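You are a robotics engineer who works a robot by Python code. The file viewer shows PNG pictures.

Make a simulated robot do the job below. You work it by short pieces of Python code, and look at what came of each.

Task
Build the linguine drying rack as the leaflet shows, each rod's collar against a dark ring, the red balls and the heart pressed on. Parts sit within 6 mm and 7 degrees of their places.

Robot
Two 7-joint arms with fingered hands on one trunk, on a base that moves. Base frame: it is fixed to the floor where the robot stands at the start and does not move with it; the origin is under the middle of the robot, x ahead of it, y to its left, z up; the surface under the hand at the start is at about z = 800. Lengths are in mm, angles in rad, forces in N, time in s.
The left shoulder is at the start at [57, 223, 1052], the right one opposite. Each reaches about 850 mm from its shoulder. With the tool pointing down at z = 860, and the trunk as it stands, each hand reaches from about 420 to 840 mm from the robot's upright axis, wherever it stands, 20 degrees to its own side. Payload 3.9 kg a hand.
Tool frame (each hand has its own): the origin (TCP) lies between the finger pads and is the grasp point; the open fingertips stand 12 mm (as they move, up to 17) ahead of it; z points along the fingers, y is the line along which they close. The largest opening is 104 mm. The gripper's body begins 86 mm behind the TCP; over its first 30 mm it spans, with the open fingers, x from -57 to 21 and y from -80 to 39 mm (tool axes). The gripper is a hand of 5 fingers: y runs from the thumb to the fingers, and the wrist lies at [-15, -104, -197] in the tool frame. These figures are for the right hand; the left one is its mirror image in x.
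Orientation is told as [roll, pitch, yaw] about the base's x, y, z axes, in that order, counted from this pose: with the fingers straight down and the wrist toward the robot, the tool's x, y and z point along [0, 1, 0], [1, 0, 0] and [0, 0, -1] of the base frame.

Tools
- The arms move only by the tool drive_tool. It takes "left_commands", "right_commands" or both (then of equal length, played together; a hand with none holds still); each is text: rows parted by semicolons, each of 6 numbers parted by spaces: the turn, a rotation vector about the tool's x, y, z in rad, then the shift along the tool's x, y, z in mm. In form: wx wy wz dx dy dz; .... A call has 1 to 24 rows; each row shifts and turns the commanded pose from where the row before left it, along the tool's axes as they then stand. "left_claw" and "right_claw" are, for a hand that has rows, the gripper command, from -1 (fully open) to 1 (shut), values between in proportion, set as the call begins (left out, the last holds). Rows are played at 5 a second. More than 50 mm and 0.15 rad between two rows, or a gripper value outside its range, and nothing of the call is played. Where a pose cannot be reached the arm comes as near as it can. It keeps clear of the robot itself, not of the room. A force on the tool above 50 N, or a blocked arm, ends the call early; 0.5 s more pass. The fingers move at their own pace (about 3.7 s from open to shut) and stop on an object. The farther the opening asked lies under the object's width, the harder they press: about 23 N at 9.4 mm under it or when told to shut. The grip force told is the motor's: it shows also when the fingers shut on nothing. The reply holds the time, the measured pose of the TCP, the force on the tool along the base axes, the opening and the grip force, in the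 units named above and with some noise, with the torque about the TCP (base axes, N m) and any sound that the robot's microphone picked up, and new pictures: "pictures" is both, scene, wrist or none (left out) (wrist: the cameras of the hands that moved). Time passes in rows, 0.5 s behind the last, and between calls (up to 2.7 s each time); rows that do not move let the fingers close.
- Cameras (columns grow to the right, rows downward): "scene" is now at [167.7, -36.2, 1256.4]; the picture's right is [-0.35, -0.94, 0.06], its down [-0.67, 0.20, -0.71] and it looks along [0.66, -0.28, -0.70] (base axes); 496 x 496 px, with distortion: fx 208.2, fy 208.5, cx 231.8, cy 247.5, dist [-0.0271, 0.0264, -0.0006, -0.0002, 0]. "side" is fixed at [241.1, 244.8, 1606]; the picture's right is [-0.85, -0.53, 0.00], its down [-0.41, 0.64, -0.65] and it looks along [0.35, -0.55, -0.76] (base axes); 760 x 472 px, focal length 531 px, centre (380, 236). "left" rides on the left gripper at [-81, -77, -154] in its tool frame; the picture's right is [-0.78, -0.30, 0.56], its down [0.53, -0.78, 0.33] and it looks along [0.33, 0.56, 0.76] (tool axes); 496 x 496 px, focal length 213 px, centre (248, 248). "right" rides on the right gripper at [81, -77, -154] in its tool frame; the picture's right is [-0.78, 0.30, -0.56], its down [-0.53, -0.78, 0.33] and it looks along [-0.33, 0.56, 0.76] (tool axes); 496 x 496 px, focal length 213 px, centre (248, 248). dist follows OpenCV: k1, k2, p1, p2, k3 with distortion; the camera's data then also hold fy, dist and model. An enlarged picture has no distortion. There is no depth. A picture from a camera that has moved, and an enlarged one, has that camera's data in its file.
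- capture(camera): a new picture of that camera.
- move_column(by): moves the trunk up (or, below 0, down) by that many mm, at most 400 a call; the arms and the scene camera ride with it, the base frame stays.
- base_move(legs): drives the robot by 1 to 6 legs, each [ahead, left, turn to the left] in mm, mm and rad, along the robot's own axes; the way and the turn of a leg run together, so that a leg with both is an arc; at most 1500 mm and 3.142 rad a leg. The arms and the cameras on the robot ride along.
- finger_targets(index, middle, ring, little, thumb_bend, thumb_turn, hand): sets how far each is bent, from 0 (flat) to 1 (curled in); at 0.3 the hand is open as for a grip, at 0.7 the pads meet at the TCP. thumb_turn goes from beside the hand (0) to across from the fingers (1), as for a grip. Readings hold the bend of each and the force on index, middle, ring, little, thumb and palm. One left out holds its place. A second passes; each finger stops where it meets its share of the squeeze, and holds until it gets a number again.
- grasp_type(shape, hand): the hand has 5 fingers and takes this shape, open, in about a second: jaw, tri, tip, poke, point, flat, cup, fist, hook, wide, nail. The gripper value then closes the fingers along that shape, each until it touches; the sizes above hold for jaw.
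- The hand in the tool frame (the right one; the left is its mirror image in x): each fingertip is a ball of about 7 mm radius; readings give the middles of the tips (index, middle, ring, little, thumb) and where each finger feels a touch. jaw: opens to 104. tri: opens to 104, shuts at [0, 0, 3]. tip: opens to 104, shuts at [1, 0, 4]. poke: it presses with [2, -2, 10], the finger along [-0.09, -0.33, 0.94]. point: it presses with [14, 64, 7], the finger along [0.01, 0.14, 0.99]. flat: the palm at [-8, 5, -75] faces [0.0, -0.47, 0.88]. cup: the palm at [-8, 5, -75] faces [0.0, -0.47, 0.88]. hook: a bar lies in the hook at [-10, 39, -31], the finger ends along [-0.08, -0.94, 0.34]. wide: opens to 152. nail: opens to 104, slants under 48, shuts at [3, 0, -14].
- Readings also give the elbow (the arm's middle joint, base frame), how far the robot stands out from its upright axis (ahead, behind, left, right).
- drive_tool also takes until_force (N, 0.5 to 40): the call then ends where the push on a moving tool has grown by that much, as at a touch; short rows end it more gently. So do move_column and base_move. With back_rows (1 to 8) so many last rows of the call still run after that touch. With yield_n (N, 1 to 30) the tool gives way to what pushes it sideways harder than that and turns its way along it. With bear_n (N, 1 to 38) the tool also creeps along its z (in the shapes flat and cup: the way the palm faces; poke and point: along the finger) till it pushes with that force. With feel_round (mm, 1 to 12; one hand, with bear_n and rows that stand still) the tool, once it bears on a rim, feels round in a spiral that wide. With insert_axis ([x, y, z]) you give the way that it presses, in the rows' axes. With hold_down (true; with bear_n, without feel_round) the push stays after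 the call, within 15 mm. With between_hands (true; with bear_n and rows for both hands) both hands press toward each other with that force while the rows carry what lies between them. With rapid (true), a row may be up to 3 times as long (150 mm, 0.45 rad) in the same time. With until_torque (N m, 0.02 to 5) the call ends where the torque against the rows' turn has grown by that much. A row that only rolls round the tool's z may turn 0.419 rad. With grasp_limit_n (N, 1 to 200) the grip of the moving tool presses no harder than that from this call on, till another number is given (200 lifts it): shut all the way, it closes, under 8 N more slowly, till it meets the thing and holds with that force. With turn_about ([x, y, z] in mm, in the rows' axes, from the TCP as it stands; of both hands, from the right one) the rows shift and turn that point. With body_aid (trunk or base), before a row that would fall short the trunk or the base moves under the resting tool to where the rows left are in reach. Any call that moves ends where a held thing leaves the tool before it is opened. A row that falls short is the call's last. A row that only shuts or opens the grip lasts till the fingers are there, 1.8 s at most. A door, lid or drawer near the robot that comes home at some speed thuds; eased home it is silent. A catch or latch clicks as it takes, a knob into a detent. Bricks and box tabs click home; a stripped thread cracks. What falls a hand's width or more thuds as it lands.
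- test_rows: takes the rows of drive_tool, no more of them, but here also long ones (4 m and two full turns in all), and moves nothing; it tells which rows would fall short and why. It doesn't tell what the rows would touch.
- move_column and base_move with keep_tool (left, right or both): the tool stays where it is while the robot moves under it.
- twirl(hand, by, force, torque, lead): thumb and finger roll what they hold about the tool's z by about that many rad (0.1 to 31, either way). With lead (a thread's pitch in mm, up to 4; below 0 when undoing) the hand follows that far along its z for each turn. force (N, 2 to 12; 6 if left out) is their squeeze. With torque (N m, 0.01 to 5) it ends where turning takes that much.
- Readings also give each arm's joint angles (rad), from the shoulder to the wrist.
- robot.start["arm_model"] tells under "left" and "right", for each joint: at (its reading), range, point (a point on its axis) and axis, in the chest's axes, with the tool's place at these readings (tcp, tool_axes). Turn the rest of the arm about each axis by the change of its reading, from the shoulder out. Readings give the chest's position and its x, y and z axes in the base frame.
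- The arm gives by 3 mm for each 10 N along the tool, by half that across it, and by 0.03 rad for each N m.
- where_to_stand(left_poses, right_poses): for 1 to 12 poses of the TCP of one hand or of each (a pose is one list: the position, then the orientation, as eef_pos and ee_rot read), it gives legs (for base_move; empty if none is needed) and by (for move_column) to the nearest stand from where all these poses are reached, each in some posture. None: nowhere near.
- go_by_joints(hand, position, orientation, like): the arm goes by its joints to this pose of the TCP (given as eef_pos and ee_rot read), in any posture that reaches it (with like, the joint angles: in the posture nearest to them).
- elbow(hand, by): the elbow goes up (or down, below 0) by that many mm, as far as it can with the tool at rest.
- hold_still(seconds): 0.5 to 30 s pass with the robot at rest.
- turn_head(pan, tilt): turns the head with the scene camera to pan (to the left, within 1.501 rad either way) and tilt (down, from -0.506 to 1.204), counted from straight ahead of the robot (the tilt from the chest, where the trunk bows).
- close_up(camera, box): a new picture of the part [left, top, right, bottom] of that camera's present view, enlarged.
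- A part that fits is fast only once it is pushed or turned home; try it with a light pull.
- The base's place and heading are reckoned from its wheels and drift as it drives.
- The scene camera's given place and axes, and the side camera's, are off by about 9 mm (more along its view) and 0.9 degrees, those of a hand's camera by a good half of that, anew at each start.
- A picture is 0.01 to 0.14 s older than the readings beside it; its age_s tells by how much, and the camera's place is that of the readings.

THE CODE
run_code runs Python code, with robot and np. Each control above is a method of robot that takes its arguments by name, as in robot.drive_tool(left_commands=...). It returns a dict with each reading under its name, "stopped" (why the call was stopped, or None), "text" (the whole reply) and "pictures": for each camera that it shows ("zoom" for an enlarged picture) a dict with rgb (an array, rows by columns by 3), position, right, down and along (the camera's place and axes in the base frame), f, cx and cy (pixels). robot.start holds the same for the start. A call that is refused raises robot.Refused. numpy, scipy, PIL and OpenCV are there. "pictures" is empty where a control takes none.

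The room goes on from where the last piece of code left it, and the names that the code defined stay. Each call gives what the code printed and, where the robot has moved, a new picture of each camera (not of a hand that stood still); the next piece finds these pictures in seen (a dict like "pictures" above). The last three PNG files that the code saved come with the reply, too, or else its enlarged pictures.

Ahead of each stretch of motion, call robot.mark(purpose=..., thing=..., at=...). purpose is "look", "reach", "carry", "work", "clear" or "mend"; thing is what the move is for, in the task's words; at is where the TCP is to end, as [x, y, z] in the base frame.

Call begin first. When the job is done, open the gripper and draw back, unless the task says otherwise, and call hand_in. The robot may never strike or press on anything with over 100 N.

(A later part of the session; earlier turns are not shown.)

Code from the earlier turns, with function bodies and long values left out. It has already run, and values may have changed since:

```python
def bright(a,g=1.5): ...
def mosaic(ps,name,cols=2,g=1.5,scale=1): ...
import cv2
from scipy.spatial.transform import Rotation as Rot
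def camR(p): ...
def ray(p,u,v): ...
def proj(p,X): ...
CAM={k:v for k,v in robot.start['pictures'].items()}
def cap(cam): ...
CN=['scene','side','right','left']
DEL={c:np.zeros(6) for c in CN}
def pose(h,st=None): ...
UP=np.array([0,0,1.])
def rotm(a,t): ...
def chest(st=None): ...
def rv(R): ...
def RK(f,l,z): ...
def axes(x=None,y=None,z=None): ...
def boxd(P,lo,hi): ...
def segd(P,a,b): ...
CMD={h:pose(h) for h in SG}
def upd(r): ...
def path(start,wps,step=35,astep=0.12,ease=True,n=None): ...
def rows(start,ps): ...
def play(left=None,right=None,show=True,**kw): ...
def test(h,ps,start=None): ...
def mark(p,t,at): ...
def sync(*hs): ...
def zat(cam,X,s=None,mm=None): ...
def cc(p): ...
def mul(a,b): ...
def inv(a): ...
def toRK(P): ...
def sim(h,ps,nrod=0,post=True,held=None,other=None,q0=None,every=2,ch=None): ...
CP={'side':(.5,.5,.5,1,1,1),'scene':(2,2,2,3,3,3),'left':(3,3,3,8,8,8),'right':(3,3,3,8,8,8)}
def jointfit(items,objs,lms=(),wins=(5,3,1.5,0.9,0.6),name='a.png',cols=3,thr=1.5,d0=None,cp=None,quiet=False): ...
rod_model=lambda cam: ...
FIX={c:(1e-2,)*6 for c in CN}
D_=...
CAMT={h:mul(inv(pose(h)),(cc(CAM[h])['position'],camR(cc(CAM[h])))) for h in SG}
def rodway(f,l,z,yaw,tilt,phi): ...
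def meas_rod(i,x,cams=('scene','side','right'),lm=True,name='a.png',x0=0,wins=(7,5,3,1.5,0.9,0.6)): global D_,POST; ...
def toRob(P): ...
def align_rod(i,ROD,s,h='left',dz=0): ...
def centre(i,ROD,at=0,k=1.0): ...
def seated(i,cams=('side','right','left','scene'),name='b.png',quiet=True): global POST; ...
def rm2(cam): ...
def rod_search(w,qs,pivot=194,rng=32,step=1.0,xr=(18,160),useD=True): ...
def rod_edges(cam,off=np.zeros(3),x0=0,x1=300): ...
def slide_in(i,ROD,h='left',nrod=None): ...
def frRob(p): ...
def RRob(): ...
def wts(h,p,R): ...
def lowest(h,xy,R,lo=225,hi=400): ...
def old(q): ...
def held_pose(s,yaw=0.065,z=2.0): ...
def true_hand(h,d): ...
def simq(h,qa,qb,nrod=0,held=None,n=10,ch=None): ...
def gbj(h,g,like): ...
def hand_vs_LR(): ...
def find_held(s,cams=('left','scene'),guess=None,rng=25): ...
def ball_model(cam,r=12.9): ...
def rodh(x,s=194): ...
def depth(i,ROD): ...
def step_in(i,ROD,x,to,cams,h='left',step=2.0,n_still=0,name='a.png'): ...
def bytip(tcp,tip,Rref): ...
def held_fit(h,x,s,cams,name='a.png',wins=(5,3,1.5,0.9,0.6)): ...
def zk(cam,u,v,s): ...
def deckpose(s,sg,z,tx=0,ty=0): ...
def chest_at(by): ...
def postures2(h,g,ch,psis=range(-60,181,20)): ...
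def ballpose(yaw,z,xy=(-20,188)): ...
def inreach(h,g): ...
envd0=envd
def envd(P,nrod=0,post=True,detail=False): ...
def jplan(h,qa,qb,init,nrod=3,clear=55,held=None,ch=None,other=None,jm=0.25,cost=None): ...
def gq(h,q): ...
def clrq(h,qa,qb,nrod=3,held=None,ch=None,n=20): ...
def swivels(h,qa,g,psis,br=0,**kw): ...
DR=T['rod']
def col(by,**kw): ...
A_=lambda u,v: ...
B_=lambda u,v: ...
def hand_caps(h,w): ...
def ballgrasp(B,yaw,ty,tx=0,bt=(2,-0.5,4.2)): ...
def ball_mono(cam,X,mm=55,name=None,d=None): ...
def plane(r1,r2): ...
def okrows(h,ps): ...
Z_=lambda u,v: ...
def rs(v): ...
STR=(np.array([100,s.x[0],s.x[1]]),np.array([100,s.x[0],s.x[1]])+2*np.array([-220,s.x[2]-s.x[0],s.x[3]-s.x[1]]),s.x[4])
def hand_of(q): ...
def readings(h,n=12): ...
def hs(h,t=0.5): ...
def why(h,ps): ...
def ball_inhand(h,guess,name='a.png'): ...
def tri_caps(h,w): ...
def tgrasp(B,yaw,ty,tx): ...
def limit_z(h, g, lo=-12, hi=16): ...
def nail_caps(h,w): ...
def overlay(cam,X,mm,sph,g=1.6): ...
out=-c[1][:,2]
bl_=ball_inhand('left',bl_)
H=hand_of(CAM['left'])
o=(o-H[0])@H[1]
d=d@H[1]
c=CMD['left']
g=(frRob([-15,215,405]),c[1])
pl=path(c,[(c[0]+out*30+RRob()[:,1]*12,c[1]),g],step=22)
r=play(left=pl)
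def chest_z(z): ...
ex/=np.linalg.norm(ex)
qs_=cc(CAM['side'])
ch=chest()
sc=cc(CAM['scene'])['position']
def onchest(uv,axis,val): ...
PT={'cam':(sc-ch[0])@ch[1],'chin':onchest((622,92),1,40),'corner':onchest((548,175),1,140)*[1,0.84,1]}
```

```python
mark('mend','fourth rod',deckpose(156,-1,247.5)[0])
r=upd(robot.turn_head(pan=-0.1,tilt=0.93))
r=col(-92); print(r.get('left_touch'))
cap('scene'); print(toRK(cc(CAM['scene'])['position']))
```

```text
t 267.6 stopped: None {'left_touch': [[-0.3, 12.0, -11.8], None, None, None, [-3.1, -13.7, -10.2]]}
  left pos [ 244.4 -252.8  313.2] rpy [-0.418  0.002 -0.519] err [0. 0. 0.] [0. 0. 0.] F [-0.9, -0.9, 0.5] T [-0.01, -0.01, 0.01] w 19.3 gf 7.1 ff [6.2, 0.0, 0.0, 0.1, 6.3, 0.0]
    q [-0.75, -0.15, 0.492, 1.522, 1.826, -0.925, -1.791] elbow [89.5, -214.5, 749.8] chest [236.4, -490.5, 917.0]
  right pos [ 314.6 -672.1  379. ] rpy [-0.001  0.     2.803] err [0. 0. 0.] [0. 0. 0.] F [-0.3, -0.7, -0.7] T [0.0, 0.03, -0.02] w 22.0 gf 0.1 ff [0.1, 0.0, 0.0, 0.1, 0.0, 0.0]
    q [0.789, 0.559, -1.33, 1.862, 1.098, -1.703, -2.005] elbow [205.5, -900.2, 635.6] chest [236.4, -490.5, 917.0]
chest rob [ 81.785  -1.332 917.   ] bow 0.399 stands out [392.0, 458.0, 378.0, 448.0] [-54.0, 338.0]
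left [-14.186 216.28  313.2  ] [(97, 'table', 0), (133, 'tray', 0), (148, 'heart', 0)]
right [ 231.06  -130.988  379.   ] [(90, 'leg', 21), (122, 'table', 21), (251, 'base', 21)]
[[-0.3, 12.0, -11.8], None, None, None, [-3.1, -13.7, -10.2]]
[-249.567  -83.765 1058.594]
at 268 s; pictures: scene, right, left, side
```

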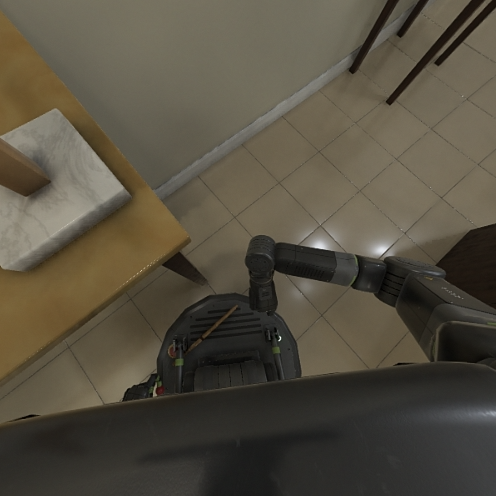

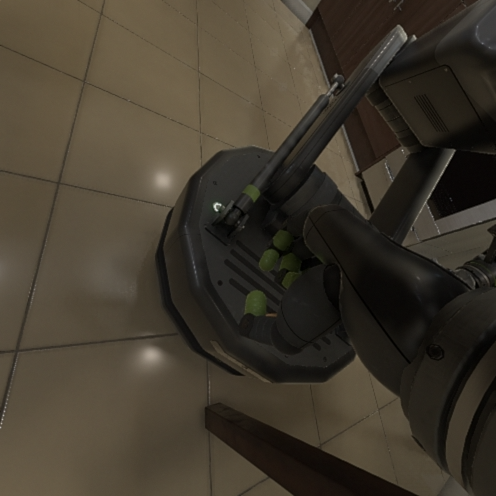

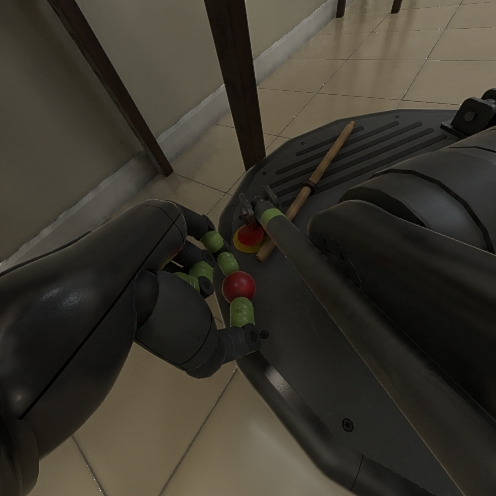

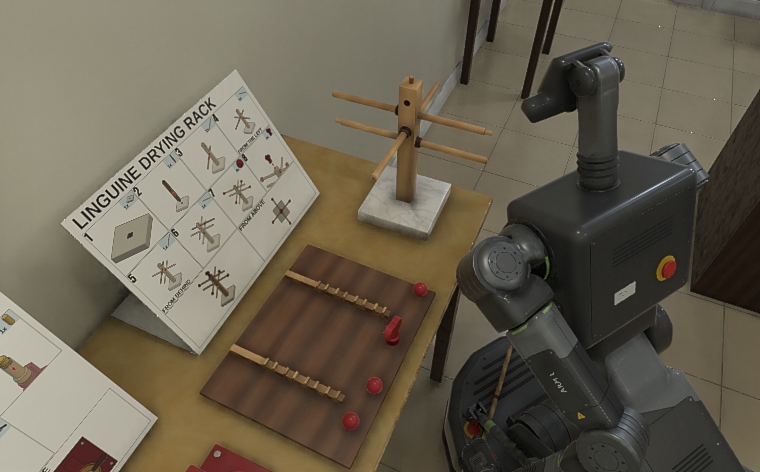

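```python
for c_ in CN: cap(c_)
def boxlines(I,Q,f0,f1,l0,l1):
    for f in (f0,f1):
        for l in (l0,l1):
            for z in np.arange(0,760,8):
                X=RK(f,l,z)
                if (X-Q['position'])@Q['along']>20:
                    a=proj(Q,X)
                    if np.abs(a).max()<2000: cv2.circle(I,(int(a[0]),int(a[1])),1,(0,255,255) if f==f0 else (255,255,0),-1)
ims=[]
for c_ in ('left','right','side'):
    I=bright(CAM[c_]['rgb'],1.8).copy(); boxlines(I,cc(CAM[c_]),-145,-100,-82,-37); ims.append(I[:,200:696] if c_=='side' else I)
mosaic(ims,'b.png',cols=3,g=1,scale=1.2)
DR=(DR[0]-UP*3,DR[1])
its=[(zat(c_,DR[0]+DR[1][:,0]*s,mm=mm),{'rod':rod_model}) for c_,s,mm in (('left',130,230),('scene',150,330),('side',90,220))]
T,D=jointfit(its,{'rod':DR+((6,6,4,.1,10,20),)},d0={'side':D_['side']},cp={**CP,'scene':(4,4,4,8,8,8)},wins=(8,6,4,3,1.5,.9)); DR=T['rod']; print(toRob(DR[0]),toRob(DR[0]+DR[1][:,0]*153),toRob(DR[0]+DR[1][:,0]*300))
```

```text
rod [-0.92  0.01 -2.71 -0.    1.56  0.51] sd [1.67 1.46 1.74 0.1  2.81 1.14]
{'left': [1.5, -3.9, 1.6, 0.8, 1.0, 5.1], 'scene': [0.9, -0.9, -0.9, -1.2, 0.7, 3.3], 'side': [0.2, 0.9, -0.8, 0.1, -0.1, 0.3]}
[210.051 -56.94  255.204] [121.47   67.653 261.452] [ 36.363 187.361 267.454]
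at 268 s; pictures: b.png, a.png
```

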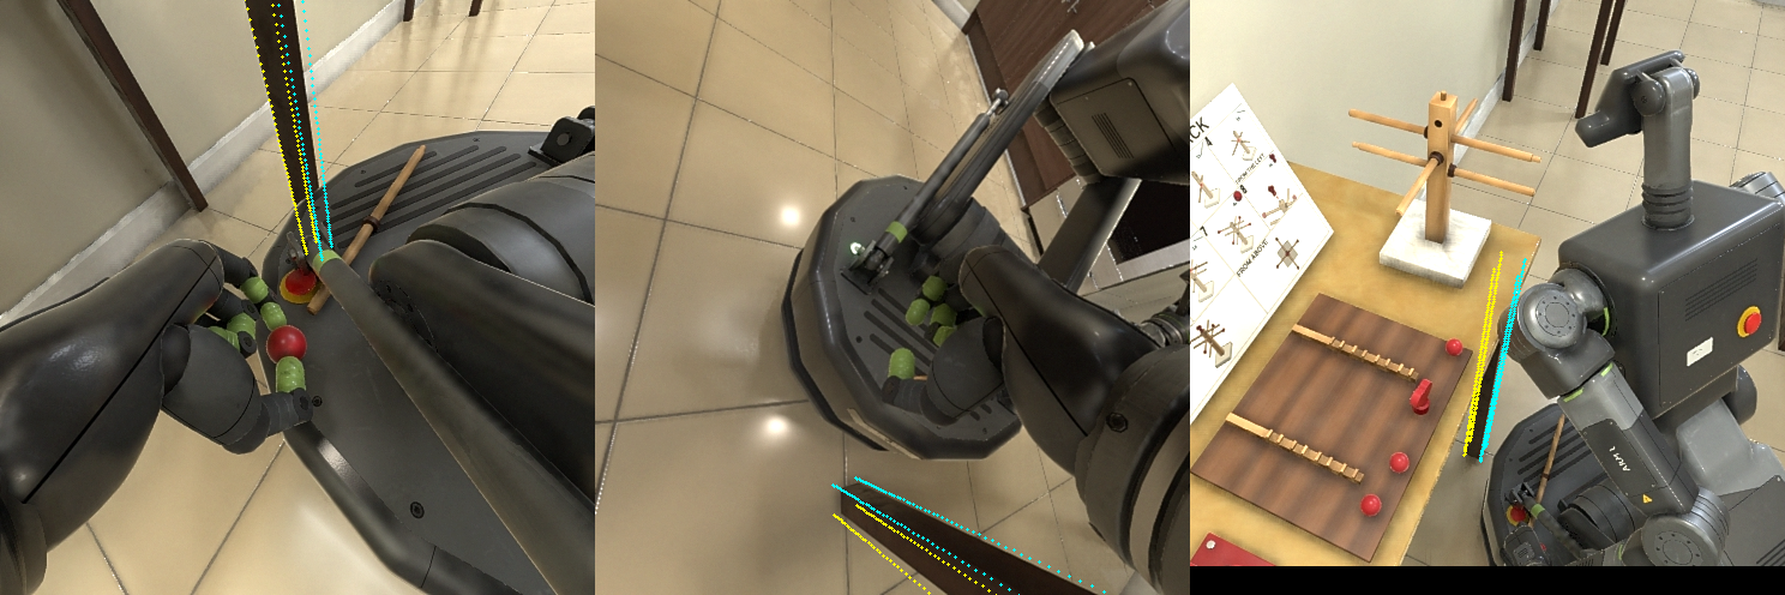

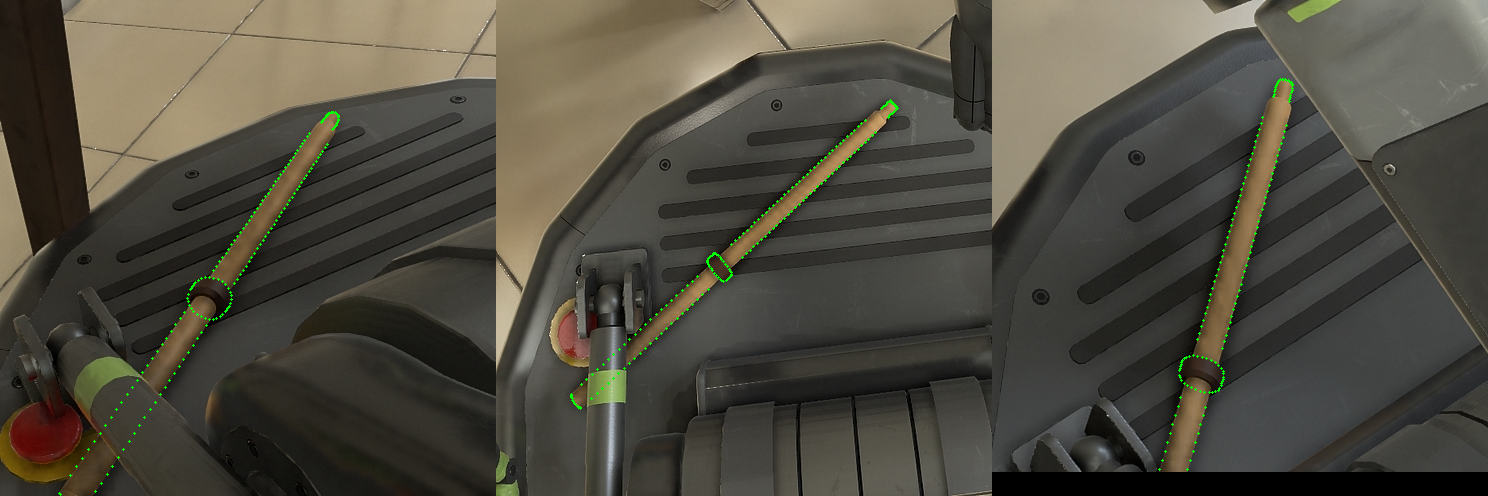

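```python
def envd(P,nrod=0,post=True,detail=False):
    D=envd0(P,nrod,post,True); D['leg']=boxd(P,(-142,-84,0),(-98,-35,780)); D['table']=np.minimum(D['table'],boxd(P,(-145,-85,680),(378,1400,790)))
    return D if detail else np.min(list(D.values()),0)
tipR=toRob(DR[0])*[1,1,0]; ex=RRob().T@DR[1][:,0]; ex[2]=0; ex/=np.linalg.norm(ex)
Rg=RRob()@axes(x=-(ex+UP*0.03),y=np.cross(-UP,-ex)); NR=np.array([3,0,-10.])
GR=(frRob(np.r_[(tipR+ex*152)[:2],258])-Rg@NR,Rg); gp=(GR[0]+UP*32,Rg)
sync('right'); mid=(frRob([158,-25,318]),rotm([0,0,1],-0.2)@Rg@rotm([1,0,0],0.08))
pr=path(CMD['right'],[mid,gp],step=30,astep=.1); sim('right',pr,nrod=3,every=1); test('right',pr)
RC=nail_caps('right',22)
for g in (gp,GR):
    P=toRob(g[0]+RC[:,:3]@g[1].T); print('strut',(segd(P,*STR[:2])-STR[2]-RC[:,3]).min(),'ankle',(segd(P,np.array([-25,-135,315.]),np.array([-25,135,315.]))-65-RC[:,3]).min())
print(why('right',pr+[GR]))
```

```text
0 [-333. -163.  372.] [ 0.79  0.54 -1.38  1.85  1.08 -1.68 -2.01] m0.33  [(92, 'leg', 21), (99, 'self', 0), (126, 'table', 21)]
1 [-335. -137.  359.] [ 0.79  0.48 -1.45  1.82  1.02 -1.65 -2.01] m0.35  [(72, 'leg', 21), (99, 'self', 0), (118, 'table', 21)]
2 [-335. -110.  346.] [ 0.78  0.41 -1.52  1.78  0.96 -1.63 -2.01] m0.38  [(58, 'leg', 21), (99, 'self', 0), (116, 'table', 21)]
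3 [-334.  -83.  333.] [ 0.77  0.33 -1.58  1.72  0.91 -1.61 -2.01] m0.40  [(50, 'leg', 21), (99, 'self', 0), (120, 'table', 21)]
4 [-332.  -56.  321.] [ 0.77  0.24 -1.64  1.64  0.89 -1.6  -2.03] m0.41  [(47, 'leg', 21), (99, 'self', 0), (128, 'table', 21)]
5 [-327.  -29.  310.] [ 0.76  0.14 -1.68  1.53  0.88 -1.59 -2.06] m0.42  [(41, 'leg', 21), (87, 'self', 1), (135, 'table', 21)]
6 [-322.   -1.  299.] [ 0.75  0.04 -1.72  1.4   0.9  -1.59 -2.1 ] m0.42  [(37, 'leg', 21), (68, 'self', 1), (142, 'table', 21)]
7 [-315.   26.  289.] [ 0.74 -0.08 -1.74  1.24  0.91 -1.58 -2.16] m0.32  [(44, 'leg', 21), (47, 'self', 1), (141, 'other', 17)]
8 [-310.   43.  283.] [ 0.72 -0.16 -1.76  1.12  0.93 -1.57 -2.21] m0.24  [(34, 'self', 1), (54, 'leg', 21), (123, 'other', 17)]
9 [-307.   51.  280.] [ 0.72 -0.2  -1.77  1.06  0.93 -1.57 -2.23] m0.20  [(27, 'self', 1), (54, 'leg', 22), (114, 'other', 17)]
every row is in reach
strut 39.13335072544141 ankle 28.27655079142363
strut 32.1057706281298 ankle 30.087978011516498
right hand would fall short: row 11 (row 11: the arm would meet the robot's body; short by 17.0 mm and 0.0 rad; the last pose is i
at 268 s; pictures: scene, side
```

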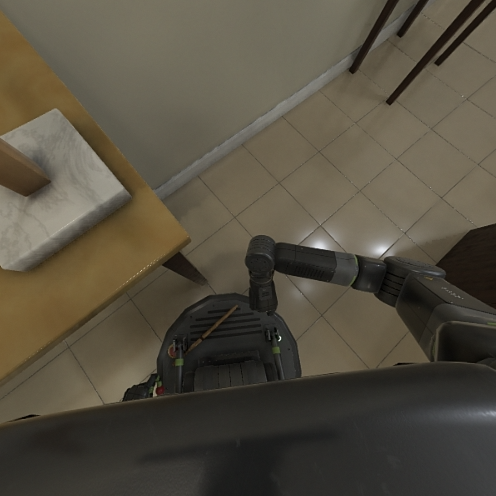

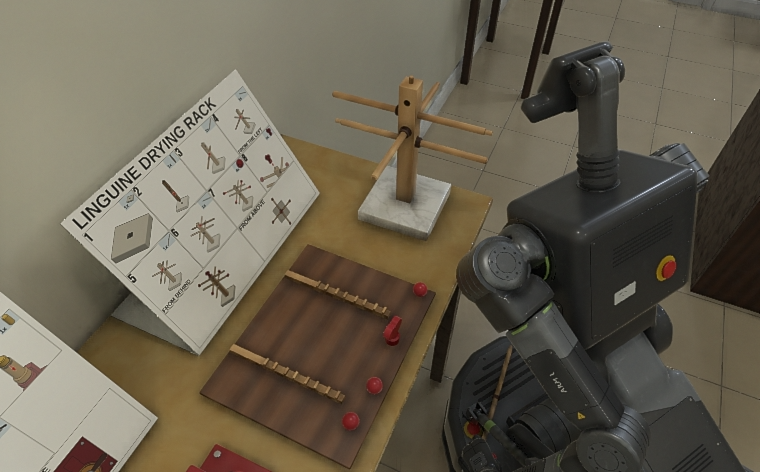

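```python
print(robot.test_rows(right_commands=rows(CMD['right'],pr+[GR]))['text'])
for s in (152,140,130,120):
    for ty in (0,0.06,0.12):
        R_=Rg@rotm([0,1,0],-ty); g=(frRob(np.r_[(tipR+ex*s)[:2],258])-R_@NR,R_)
        print(s,ty,toRob(g[0]+R_@[-15,-104,-197]).round(),why('right',pr[:-2]+[(g[0]+UP*32,R_),(g[0]+UP*16,R_),g])[:125])
```

```text
right hand would fall short: row 11 (row 11: the arm would meet the robot's body; short by 17.0 mm and 0.0 rad; the last pose is in reach with the trunk moved by -50.0 mm; with body_aid the robot looks for a place from which the rows are in reach)
right fingertips at the last pose, as now bent (base frame): [[283.0, -449.0, 261.0], [303.0, -434.0, 294.0], [303.0, -418.0, 303.0], [302.0, -407.0, 309.0], [320.0, -442.0, 262.0]]
152 0 [200. 137. 445.] right hand would fall short: row 11 (row 11: the arm would meet the robot's body; short by 15.0 mm and 0.0 rad; the last pose
152 0.06 [206. 128. 446.] every row is in reach
right fingertips at the last pose, as now bent (base frame): [[283.0, -449.0, 261.0], [303.0, -436.0, 2
152 0.12 [213. 119. 446.] every row is in reach
right fingertips at the last pose, as now bent (base frame): [[283.0, -449.0, 261.0], [304.0, -438.0, 2
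140 0 [207. 128. 445.] every row is in reach
right fingertips at the last pose, as now bent (base frame): [[285.0, -460.0, 261.0], [305.0, -446.0, 2
140 0.06 [213. 118. 446.] every row is in reach
right fingertips at the last pose, as now bent (base frame): [[285.0, -460.0, 261.0], [305.0, -448.0, 2
140 0.12 [220. 109. 446.] every row is in reach
right fingertips at the last pose, as now bent (base frame): [[285.0, -461.0, 261.0], [306.0, -450.0, 2
130 0 [212. 119. 445.] every row is in reach
right fingertips at the last pose, as now bent (base frame): [[287.0, -470.0, 261.0], [307.0, -455.0, 2
130 0.06 [219. 110. 446.] every row is in reach
right fingertips at the last pose, as now bent (base frame): [[287.0, -470.0, 261.0], [307.0, -458.0, 2
130 0.12 [225. 101. 446.] every row is in reach
right fingertips at the last pose, as now bent (base frame): [[287.0, -471.0, 261.0], [307.0, -460.0, 2
120 0 [218. 111. 445.] every row is in reach
right fingertips at the last pose, as now bent (base frame): [[289.0, -480.0, 261.0], [308.0, -465.0, 2
120 0.06 [225. 102. 446.] every row is in reach
right fingertips at the last pose, as now bent (base frame): [[289.0, -480.0, 261.0], [309.0, -467.0, 2
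120 0.12 [231.  93. 446.] every row is in reach
right fingertips at the last pose, as now bent (base frame): [[289.0, -480.0, 261.0], [309.0, -470.0, 2
at 268 s; pictures: scene, side
```

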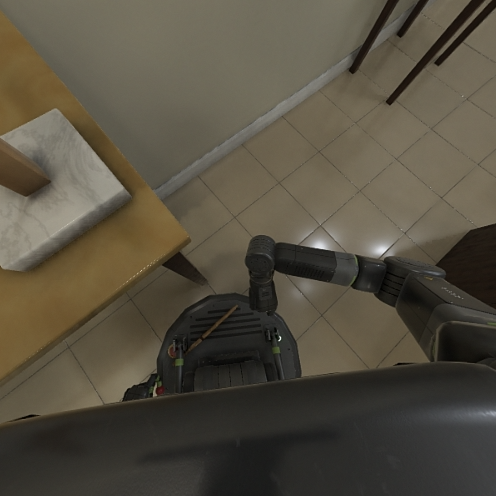

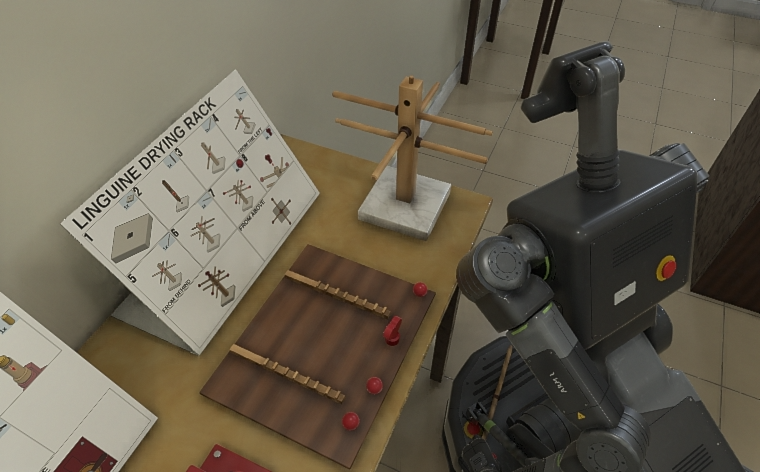

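```python
r=col(-24); print(r.get('left_touch'))
mid=(frRob([158,-25,308]),mid[1]); pr=path(CMD['right'],[mid,gp],step=30,astep=.1); print(why('right',pr+[GR]))
if okrows('right',pr):
    r=play(right=pr); print(r['right_fingertips'])
    for c_ in CN: cap(c_)
    its=[(zat(c_,DR[0]+DR[1][:,0]*s,mm=mm),{'rod':rod_model}) for c_,s,mm in (('right',40,130),('right',150,130),('left',130,230))]
    T,D=jointfit(its,{'rod':DR+((6,6,6,.1,10,20),)},cp={**CP,'right':FIX['right'],'left':(5,5,5,10,10,10)},wins=(8,6,4,3,1.5,.9,.6)); DR=T['rod']; H=hand_of(CAM['right']); x=mul(inv(H),DR)
    print(toRob(DR[0]),toRob(DR[0]+DR[1][:,0]*153),toRob(DR[0]+DR[1][:,0]*300),'in hand',x[0]+x[1][:,0]*153,x[1][:,0])
```

```text
t 268.9 stopped: None {'left_touch': [[-0.4, 12.3, -11.3], None, None, None, [-2.8, -13.5, -9.7]]}
  left pos [ 244.1 -251.9  288.8] rpy [-0.417  0.003 -0.521] err [0. 0. 0.] [0. 0. 0.] F [0.1, 0.0, -0.7] T [0.0, 0.01, 0.02] w 19.3 gf 6.7 ff [6.0, 0.0, 0.0, 0.1, 6.4, 0.1]
    q [-0.789, -0.007, 0.312, 1.524, 2.079, -0.787, -1.908] elbow [112.1, -178.8, 748.4] chest [248.5, -498.7, 885.8]
  right pos [ 315.8 -671.3  354.4] rpy [-0.003 -0.002  2.804] err [0. 0. 0.] [0. 0. 0.] F [0.0, 0.9, 0.5] T [0.02, -0.02, -0.01] w 22.0 gf 0.0 ff [0.0, 0.1, 0.0, 0.0, 0.0, 0.0]
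    q [0.853, 0.578, -1.368, 1.92, 1.105, -1.689, -1.953] elbow [217.0, -909.7, 611.0] chest [248.5, -498.7, 885.8]
chest rob [ 96.245  -3.467 885.8  ] bow 0.457 stands out [392.0, 462.0, 380.0, 453.0] [-30.0, 362.0]
left [-14.846 216.96  288.8  ] [(77, 'table', 0), (118, 'tray', 0), (133, 'heart', 0)]
right [ 231.794 -129.747  354.4  ] [(103, 'leg', 21), (146, 'table', 21), (271, 'base', 21)]
[[-0.4, 12.3, -11.3], None, None, None, [-2.8, -13.5, -9.7]]
every row is in reach
right fingertips at the last pose, as now bent (base frame): [[282.0, -450.0, 261.0], [302.0, -435.0, 294.0]
t 271.4 stopped: None {'left_touch': [[0.5, 12.3, -11.5], None, None, None, [-3.5, -13.5, -10.6]], "right joints allow a turn about the tool's z of": [2.443, -0.349]}
  right pos [ 301.1 -444.2  280. ] rpy [-0.023  0.    -2.972] err [-0.6 -1.  -0.1] [-0.007 -0.001  0.001] F [-0.4, 0.2, -0.3] T [-0.01, 0.02, -0.03] w 22.0 gf 0.0 ff [0.0, 0.0, 0.1, 0.0, 0.0, 0.0]
    q [0.693, -0.157, -1.665, 1.236, 0.801, -1.723, -2.166] elbow [282.8, -685.4, 555.7] chest [250.3, -497.7, 885.1]
[[3.6, 18.1, -13.4], [-9.3, -4.2, -46.9], [-25.3, -6.9, -54.7], [-35.8, -8.4, -61.8], [3.0, -18.9, -14.5]]
rod [ 1.81  0.05  2.27  0.   -5.64  1.23] sd [0.23 0.28 0.61 0.1  5.69 2.61]
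{'left': [-0.2, -0.1, 3.2, 2.9, 4.7, 5.4], 'right': [0.0, -0.0, -0.0, 0.0, 0.0, -0.0]}
[208.987 -55.363 253.009] [120.54   69.366 258.395] [ 35.563 189.203 263.569] in hand [-1.398 -2.289 17.552] [-1.     0.001 -0.013]
at 271 s; pictures: scene, right, left, side, a.png
```

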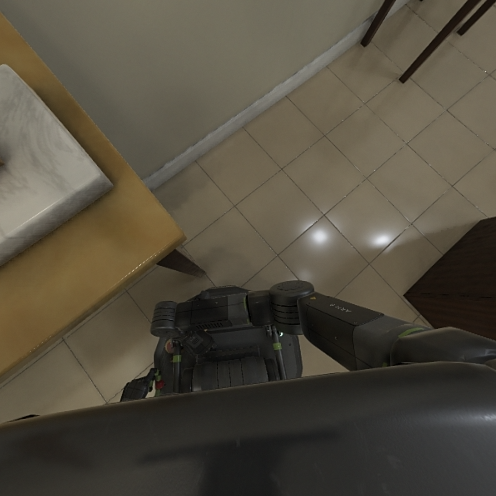

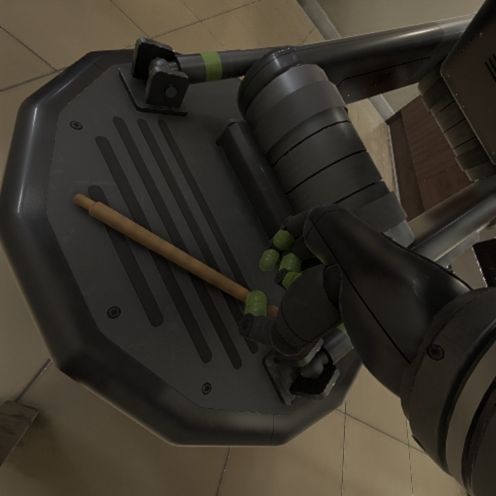

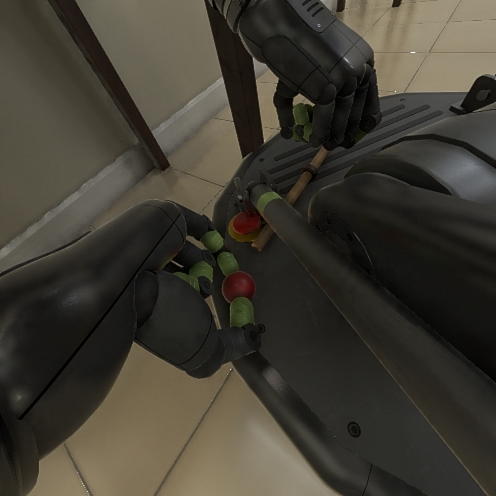

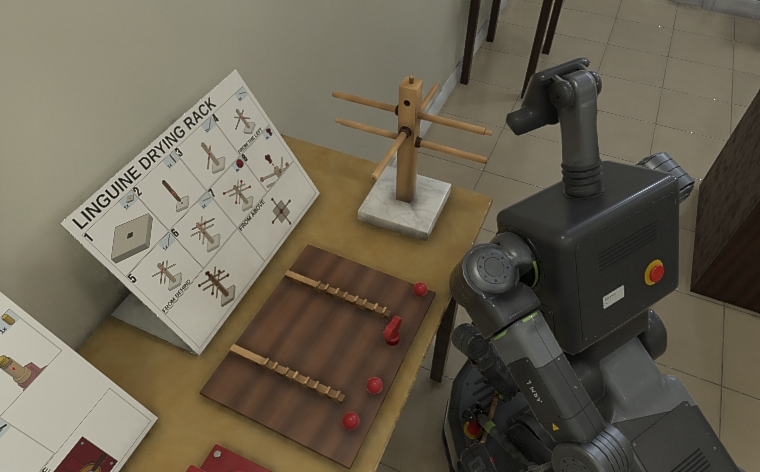

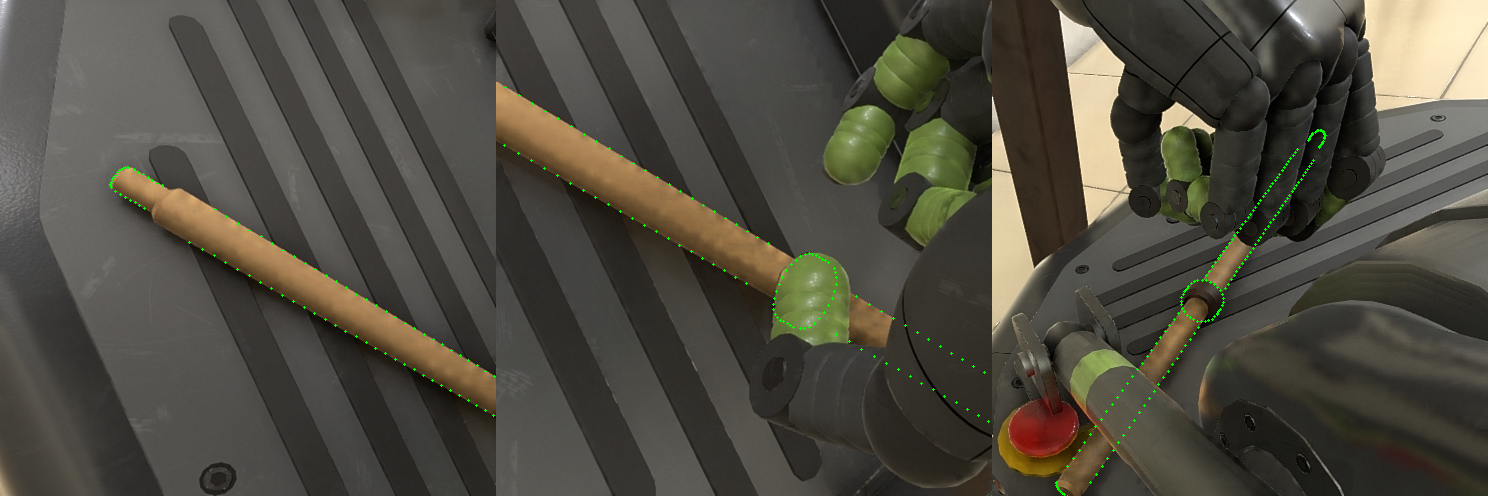

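```python
print((H[0]-pose('right')[0])@H[1],rv(H[1].T@pose('right')[1]),CAMT['right'][0],CAMT['left'][0])
for k in range(3): cap('right'); print((hand_of(CAM['right'])[0]-pose('right')[0])@H[1])
print(DEL)
raw=(np.array(CAM['right']['position']),camR(CAM['right'])); print(mul(inv(pose('right')),raw))
mosaic([overlay('right',H[0]+H[1]@[3,0,-14],70,[(Hh[0]+Hh[1]@[3,s*18.3,-14.3],7) for s in (1,-1)]) for Hh in (H,pose('right'))],'b.png',g=1)
```

```text
[1.461 1.281 4.056] [ 0.001 -0.001 -0.003] [  82.187  -82.108 -160.104] [ -79.618  -69.974 -143.068]
[1.461 1.281 4.056]
[1.461 1.281 4.056]
[1.461 1.281 4.056]
{'scene': array([-2.31 ,  3.881, -4.96 , -8.495,  0.303,  8.539]), 'side': array([ 1.143, -1.956, -0.937,  2.782, -1.571, -3.324]), 'right': array([-1.173, -0.577, -7.123,  5.733, -6.163,  1.889]), 'left': array([ 2.831,  0.342, 13.878,  2.691,  0.937, -9.302])}
(array([  80.124,  -76.897, -151.083]), array([[-0.777, -0.534, -0.333],
       [ 0.296, -0.777,  0.556],
       [-0.556,  0.333,  0.762]]))
at 271 s; pictures: b.png
```

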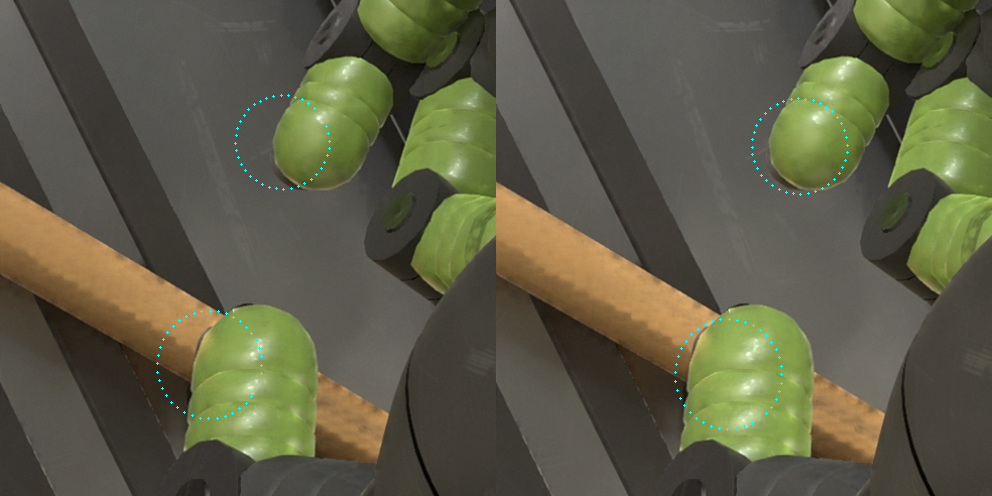

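```python
d=np.array([-6.3,-0.6,0,-2.5,3.5,4.2]); DEL['right']=DEL['right']+d
CAMT['right']=(CAMT['right'][0]+CAMT['right'][1]@d[:3],CAMT['right'][1]@Rot.from_rotvec(d[3:]/1000).as_matrix()); D_['right']=np.zeros(6)
def deck_rod(name='a.png'):
    global DR
    for c_ in CN: cap(c_)
    its=[(zat(c_,DR[0]+DR[1][:,0]*s,mm=mm),{'rod':rod_model}) for c_,s,mm in (('right',40,130),('right',150,130),('left',200,200))]
    T,D=jointfit(its,{'rod':DR+((6,6,6,.1,5,10),)},cp={**CP,'right':FIX['right'],'left':(5,5,5,6,6,6)},wins=(7,5,4,3,1.5,.9,.6),name=name); DR=T['rod']; H=hand_of(CAM['right']); x=mul(inv(H),DR)
    print(toRob(DR[0]),toRob(DR[0]+DR[1][:,0]*153),toRob(DR[0]+DR[1][:,0]*300),'in hand',x[0]+x[1][:,0]*153,x[1][:,0]); return x,H
x,H=deck_rod()
mosaic([overlay('right',H[0]+H[1]@[3,0,-14],70,[(H[0]+H[1]@[3,s*18.3,-14.3],7) for s in (1,-1)])],'b.png',g=1,cols=1)
c=CMD['right']; g=(c[0]+c[1]@(x[0]+x[1][:,0]*153-NR),c[1]); print(toRob(g[0]),limit_z('right',g))
```

```text
rod [-2.36  3.23 -2.19  0.   -4.55  3.09] sd [0.16 0.19 0.4  0.1  3.47 1.66]
{'left': [-1.7, -4.8, 3.2, -1.0, 1.2, 7.1], 'right': [0.0, -0.0, 0.0, 0.0, 0.0, -0.0]}
[213.032 -55.484 255.112] [124.959  69.537 259.801] [ 40.34  189.655 264.307] in hand [ 1.003 -6.012 16.054] [-1.    -0.002 -0.009]
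[123.355  75.378 254.112] -6.59375
at 271 s; pictures: scene, side, a.png, b.png
```

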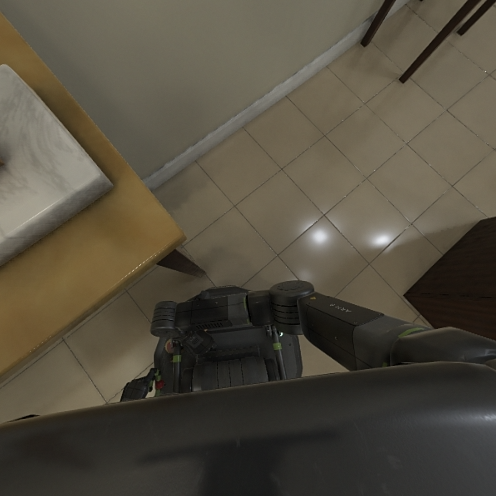

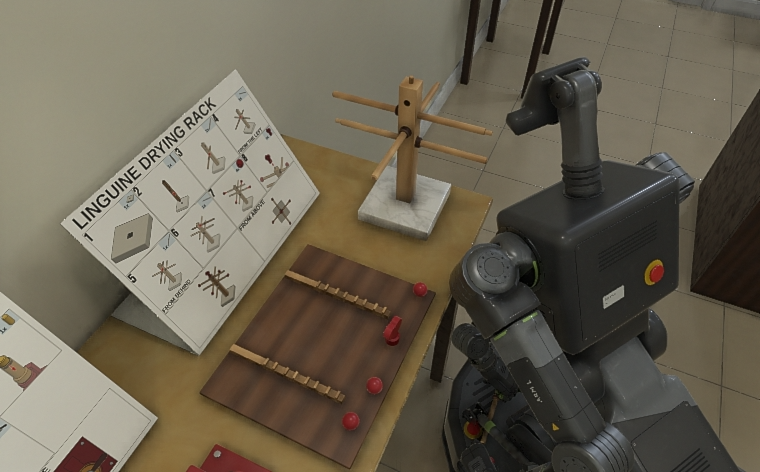

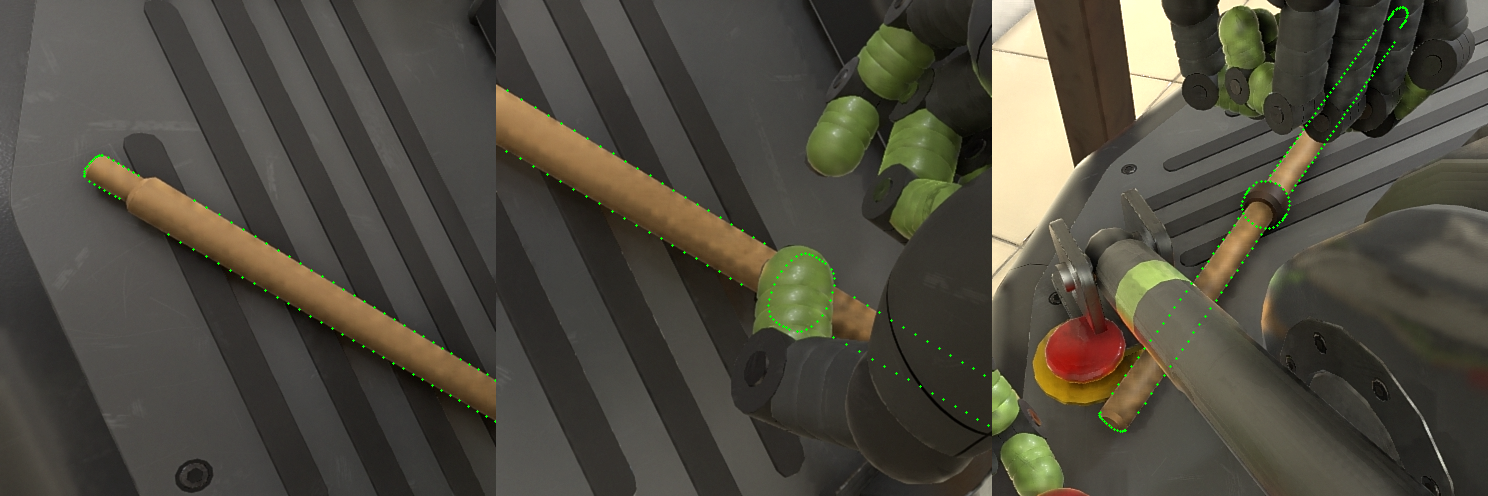

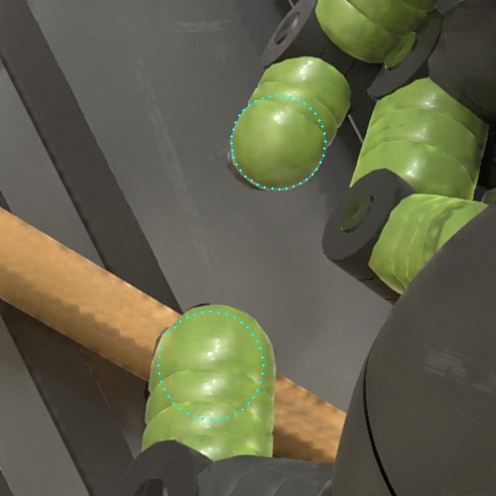

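```python
c=CMD['right']; g=(c[0]+c[1]@[-2.5,-4.5,28.5],c[1])
r=play(right=path(c,[(g[0]+UP*16,g[1]),g],step=4.5,ease=False)+[g],until_force=3)
x,H=deck_rod()
p,R=pose('right'); print((p+np.array(r['right_fingertips'])@R.T)[:,2])
mosaic([zat('left',DR[0]+DR[1][:,0]*153,mm=90),zat('right',DR[0]+DR[1][:,0]*153,mm=70)],'b.png',g=1.7)
```

```text
t 273.2 stopped: None {'left_touch': [[0.0, 12.0, -10.4], None, None, None, [-3.7, -13.2, -9.3]], "right joints allow a turn about the tool's z of": [2.618, -0.175]}
  right pos [ 305.  -439.3  249.6] rpy [-0.023  0.001 -2.972] err [-0.6 -0.2 -2.1] [-0.007 -0.002  0.001] F [0.6, 0.0, 0.2] T [0.02, -0.02, -0.04] w 22.0 gf 0.0 ff [0.0, 0.0, 0.0, 0.0, 0.1, 0.0]
    q [0.681, -0.204, -1.676, 1.073, 0.789, -1.635, -2.241] elbow [283.9, -668.8, 559.5] chest [250.3, -497.7, 885.0]
rod [ 1.23 -1.6  -1.71 -0.   -3.79 -1.02] sd [0.2  0.23 0.4  0.1  3.41 2.01]
{'left': [-2.4, -1.4, 1.6, -0.0, 1.7, 5.5], 'right': [-0.0, -0.0, 0.0, 0.0, 0.0, -0.0]}
[211.047 -55.449 256.859] [122.837  69.496 260.969] [ 38.086 189.541 264.918] in hand [  3.805  -1.787 -12.337] [-1.     0.    -0.003]
[262.896 296.706 304.874 312.215 264.046]
at 273 s; pictures: scene, right, side, a.png, b.png
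```

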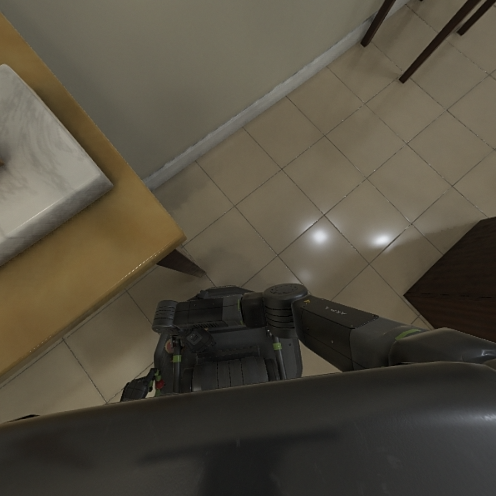

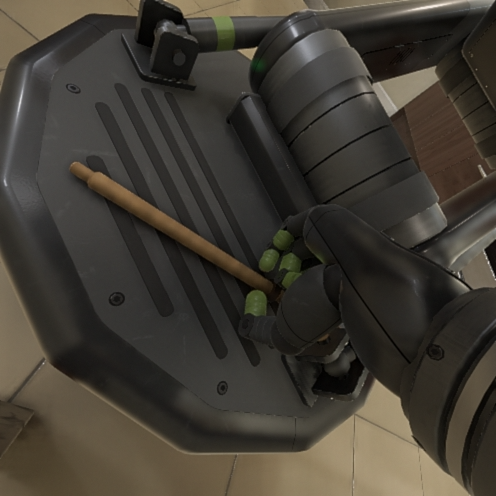

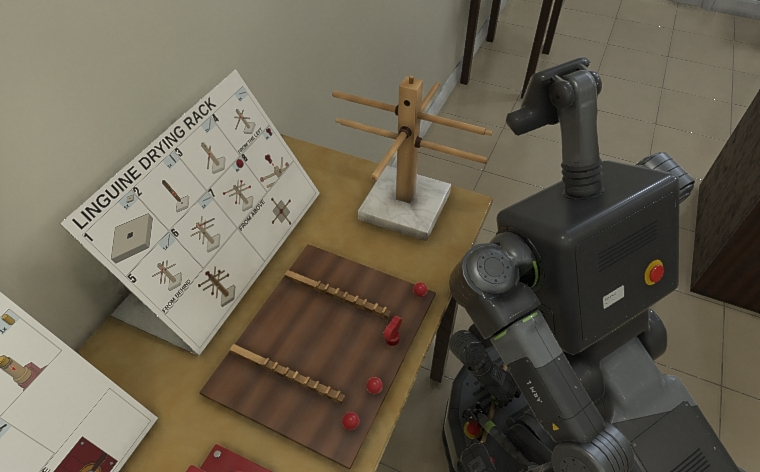

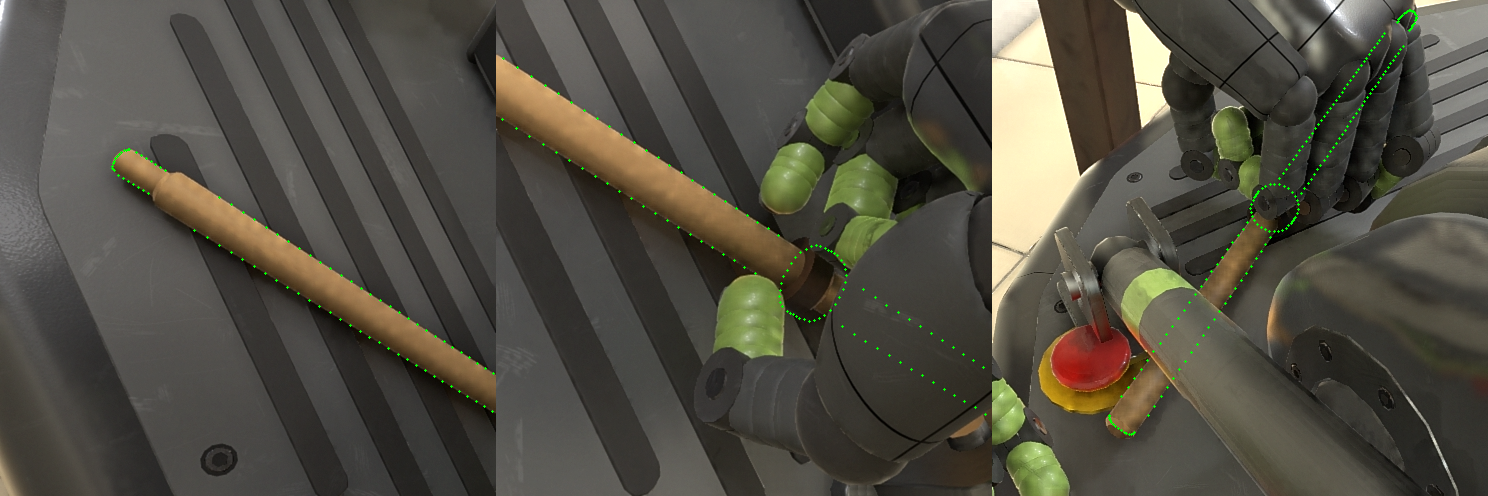

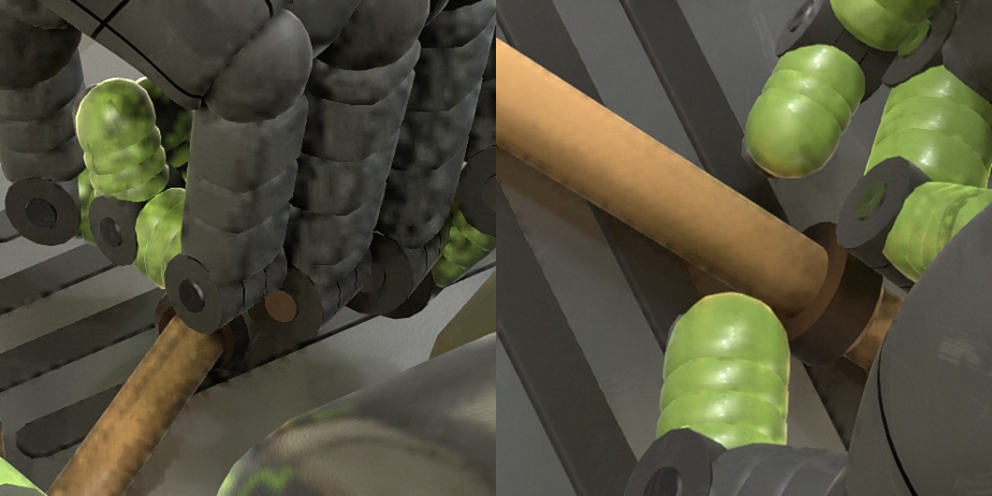

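```python
c=CMD['right']; g=(c[0]+c[1]@[0,-0.8,0.9],c[1])
r=play(right=[g],show=False)
r=play(right=[g]*3,right_claw=1,grasp_limit_n=9); print(r['right_fingertips'],r.get('right_touch'),r['left_finger forces'])
x,H=deck_rod()
```

```text
t 275.7 stopped: None {'left_mean force': [0.19, -0.02, -0.08], 'left_touch': [[0.5, 12.1, -10.8], None, None, None, [-3.1, -13.4, -9.7]], 'right_mean force': [-0.04, -0.1, 0.13], 'right_touch': [[1.7, 3.6, -8.2], None, None, None, [0.1, -6.6, -7.5]], "right joints allow a turn about the tool's z of": [2.618, 0.0]}
  right pos [ 304.8 -438.6  248.5] rpy [-0.025  0.001 -2.972] err [-1.5  0.4 -2.3] [-0.005 -0.002  0.001] F [0.1, -0.8, -0.4] T [-0.02, 0.0, -0.02] w 5.8 gf 9.2 ff [7.2, 0.0, 0.1, 0.0, 7.3, 0.1]
    q [0.681, -0.206, -1.676, 1.07, 0.789, -1.634, -2.244] elbow [283.9, -668.8, 559.5] chest [250.3, -497.7, 885.0]
[[4.9, 9.0, -12.6], [-8.4, -4.3, -55.6], [-24.9, -6.4, -62.9], [-36.1, -7.1, -69.1], [3.4, -13.1, -15.3]] [[1.7, 3.6, -8.2], None, None, None, [0.1, -6.6, -7.5]] [6.1, 0.0, 0.0, 0.0, 6.3, 0.0]
rod [ -5.65  -1.39  -4.53  -0.    -1.21 -15.11] sd [0.22 0.27 0.39 0.1  3.44 2.33]
{'left': [4.4, -8.1, -1.4, -0.5, -0.3, 0.7], 'right': [0.0, 0.0, 0.0, -0.0, 0.0, 0.0]}
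[213.242 -60.964 261.236] [123.151  62.637 265.16 ] [ 36.593 181.391 268.931] in hand [  6.997   3.892 -18.924] [-1.     0.016 -0.002]
at 276 s; pictures: scene, right, side, a.png
```

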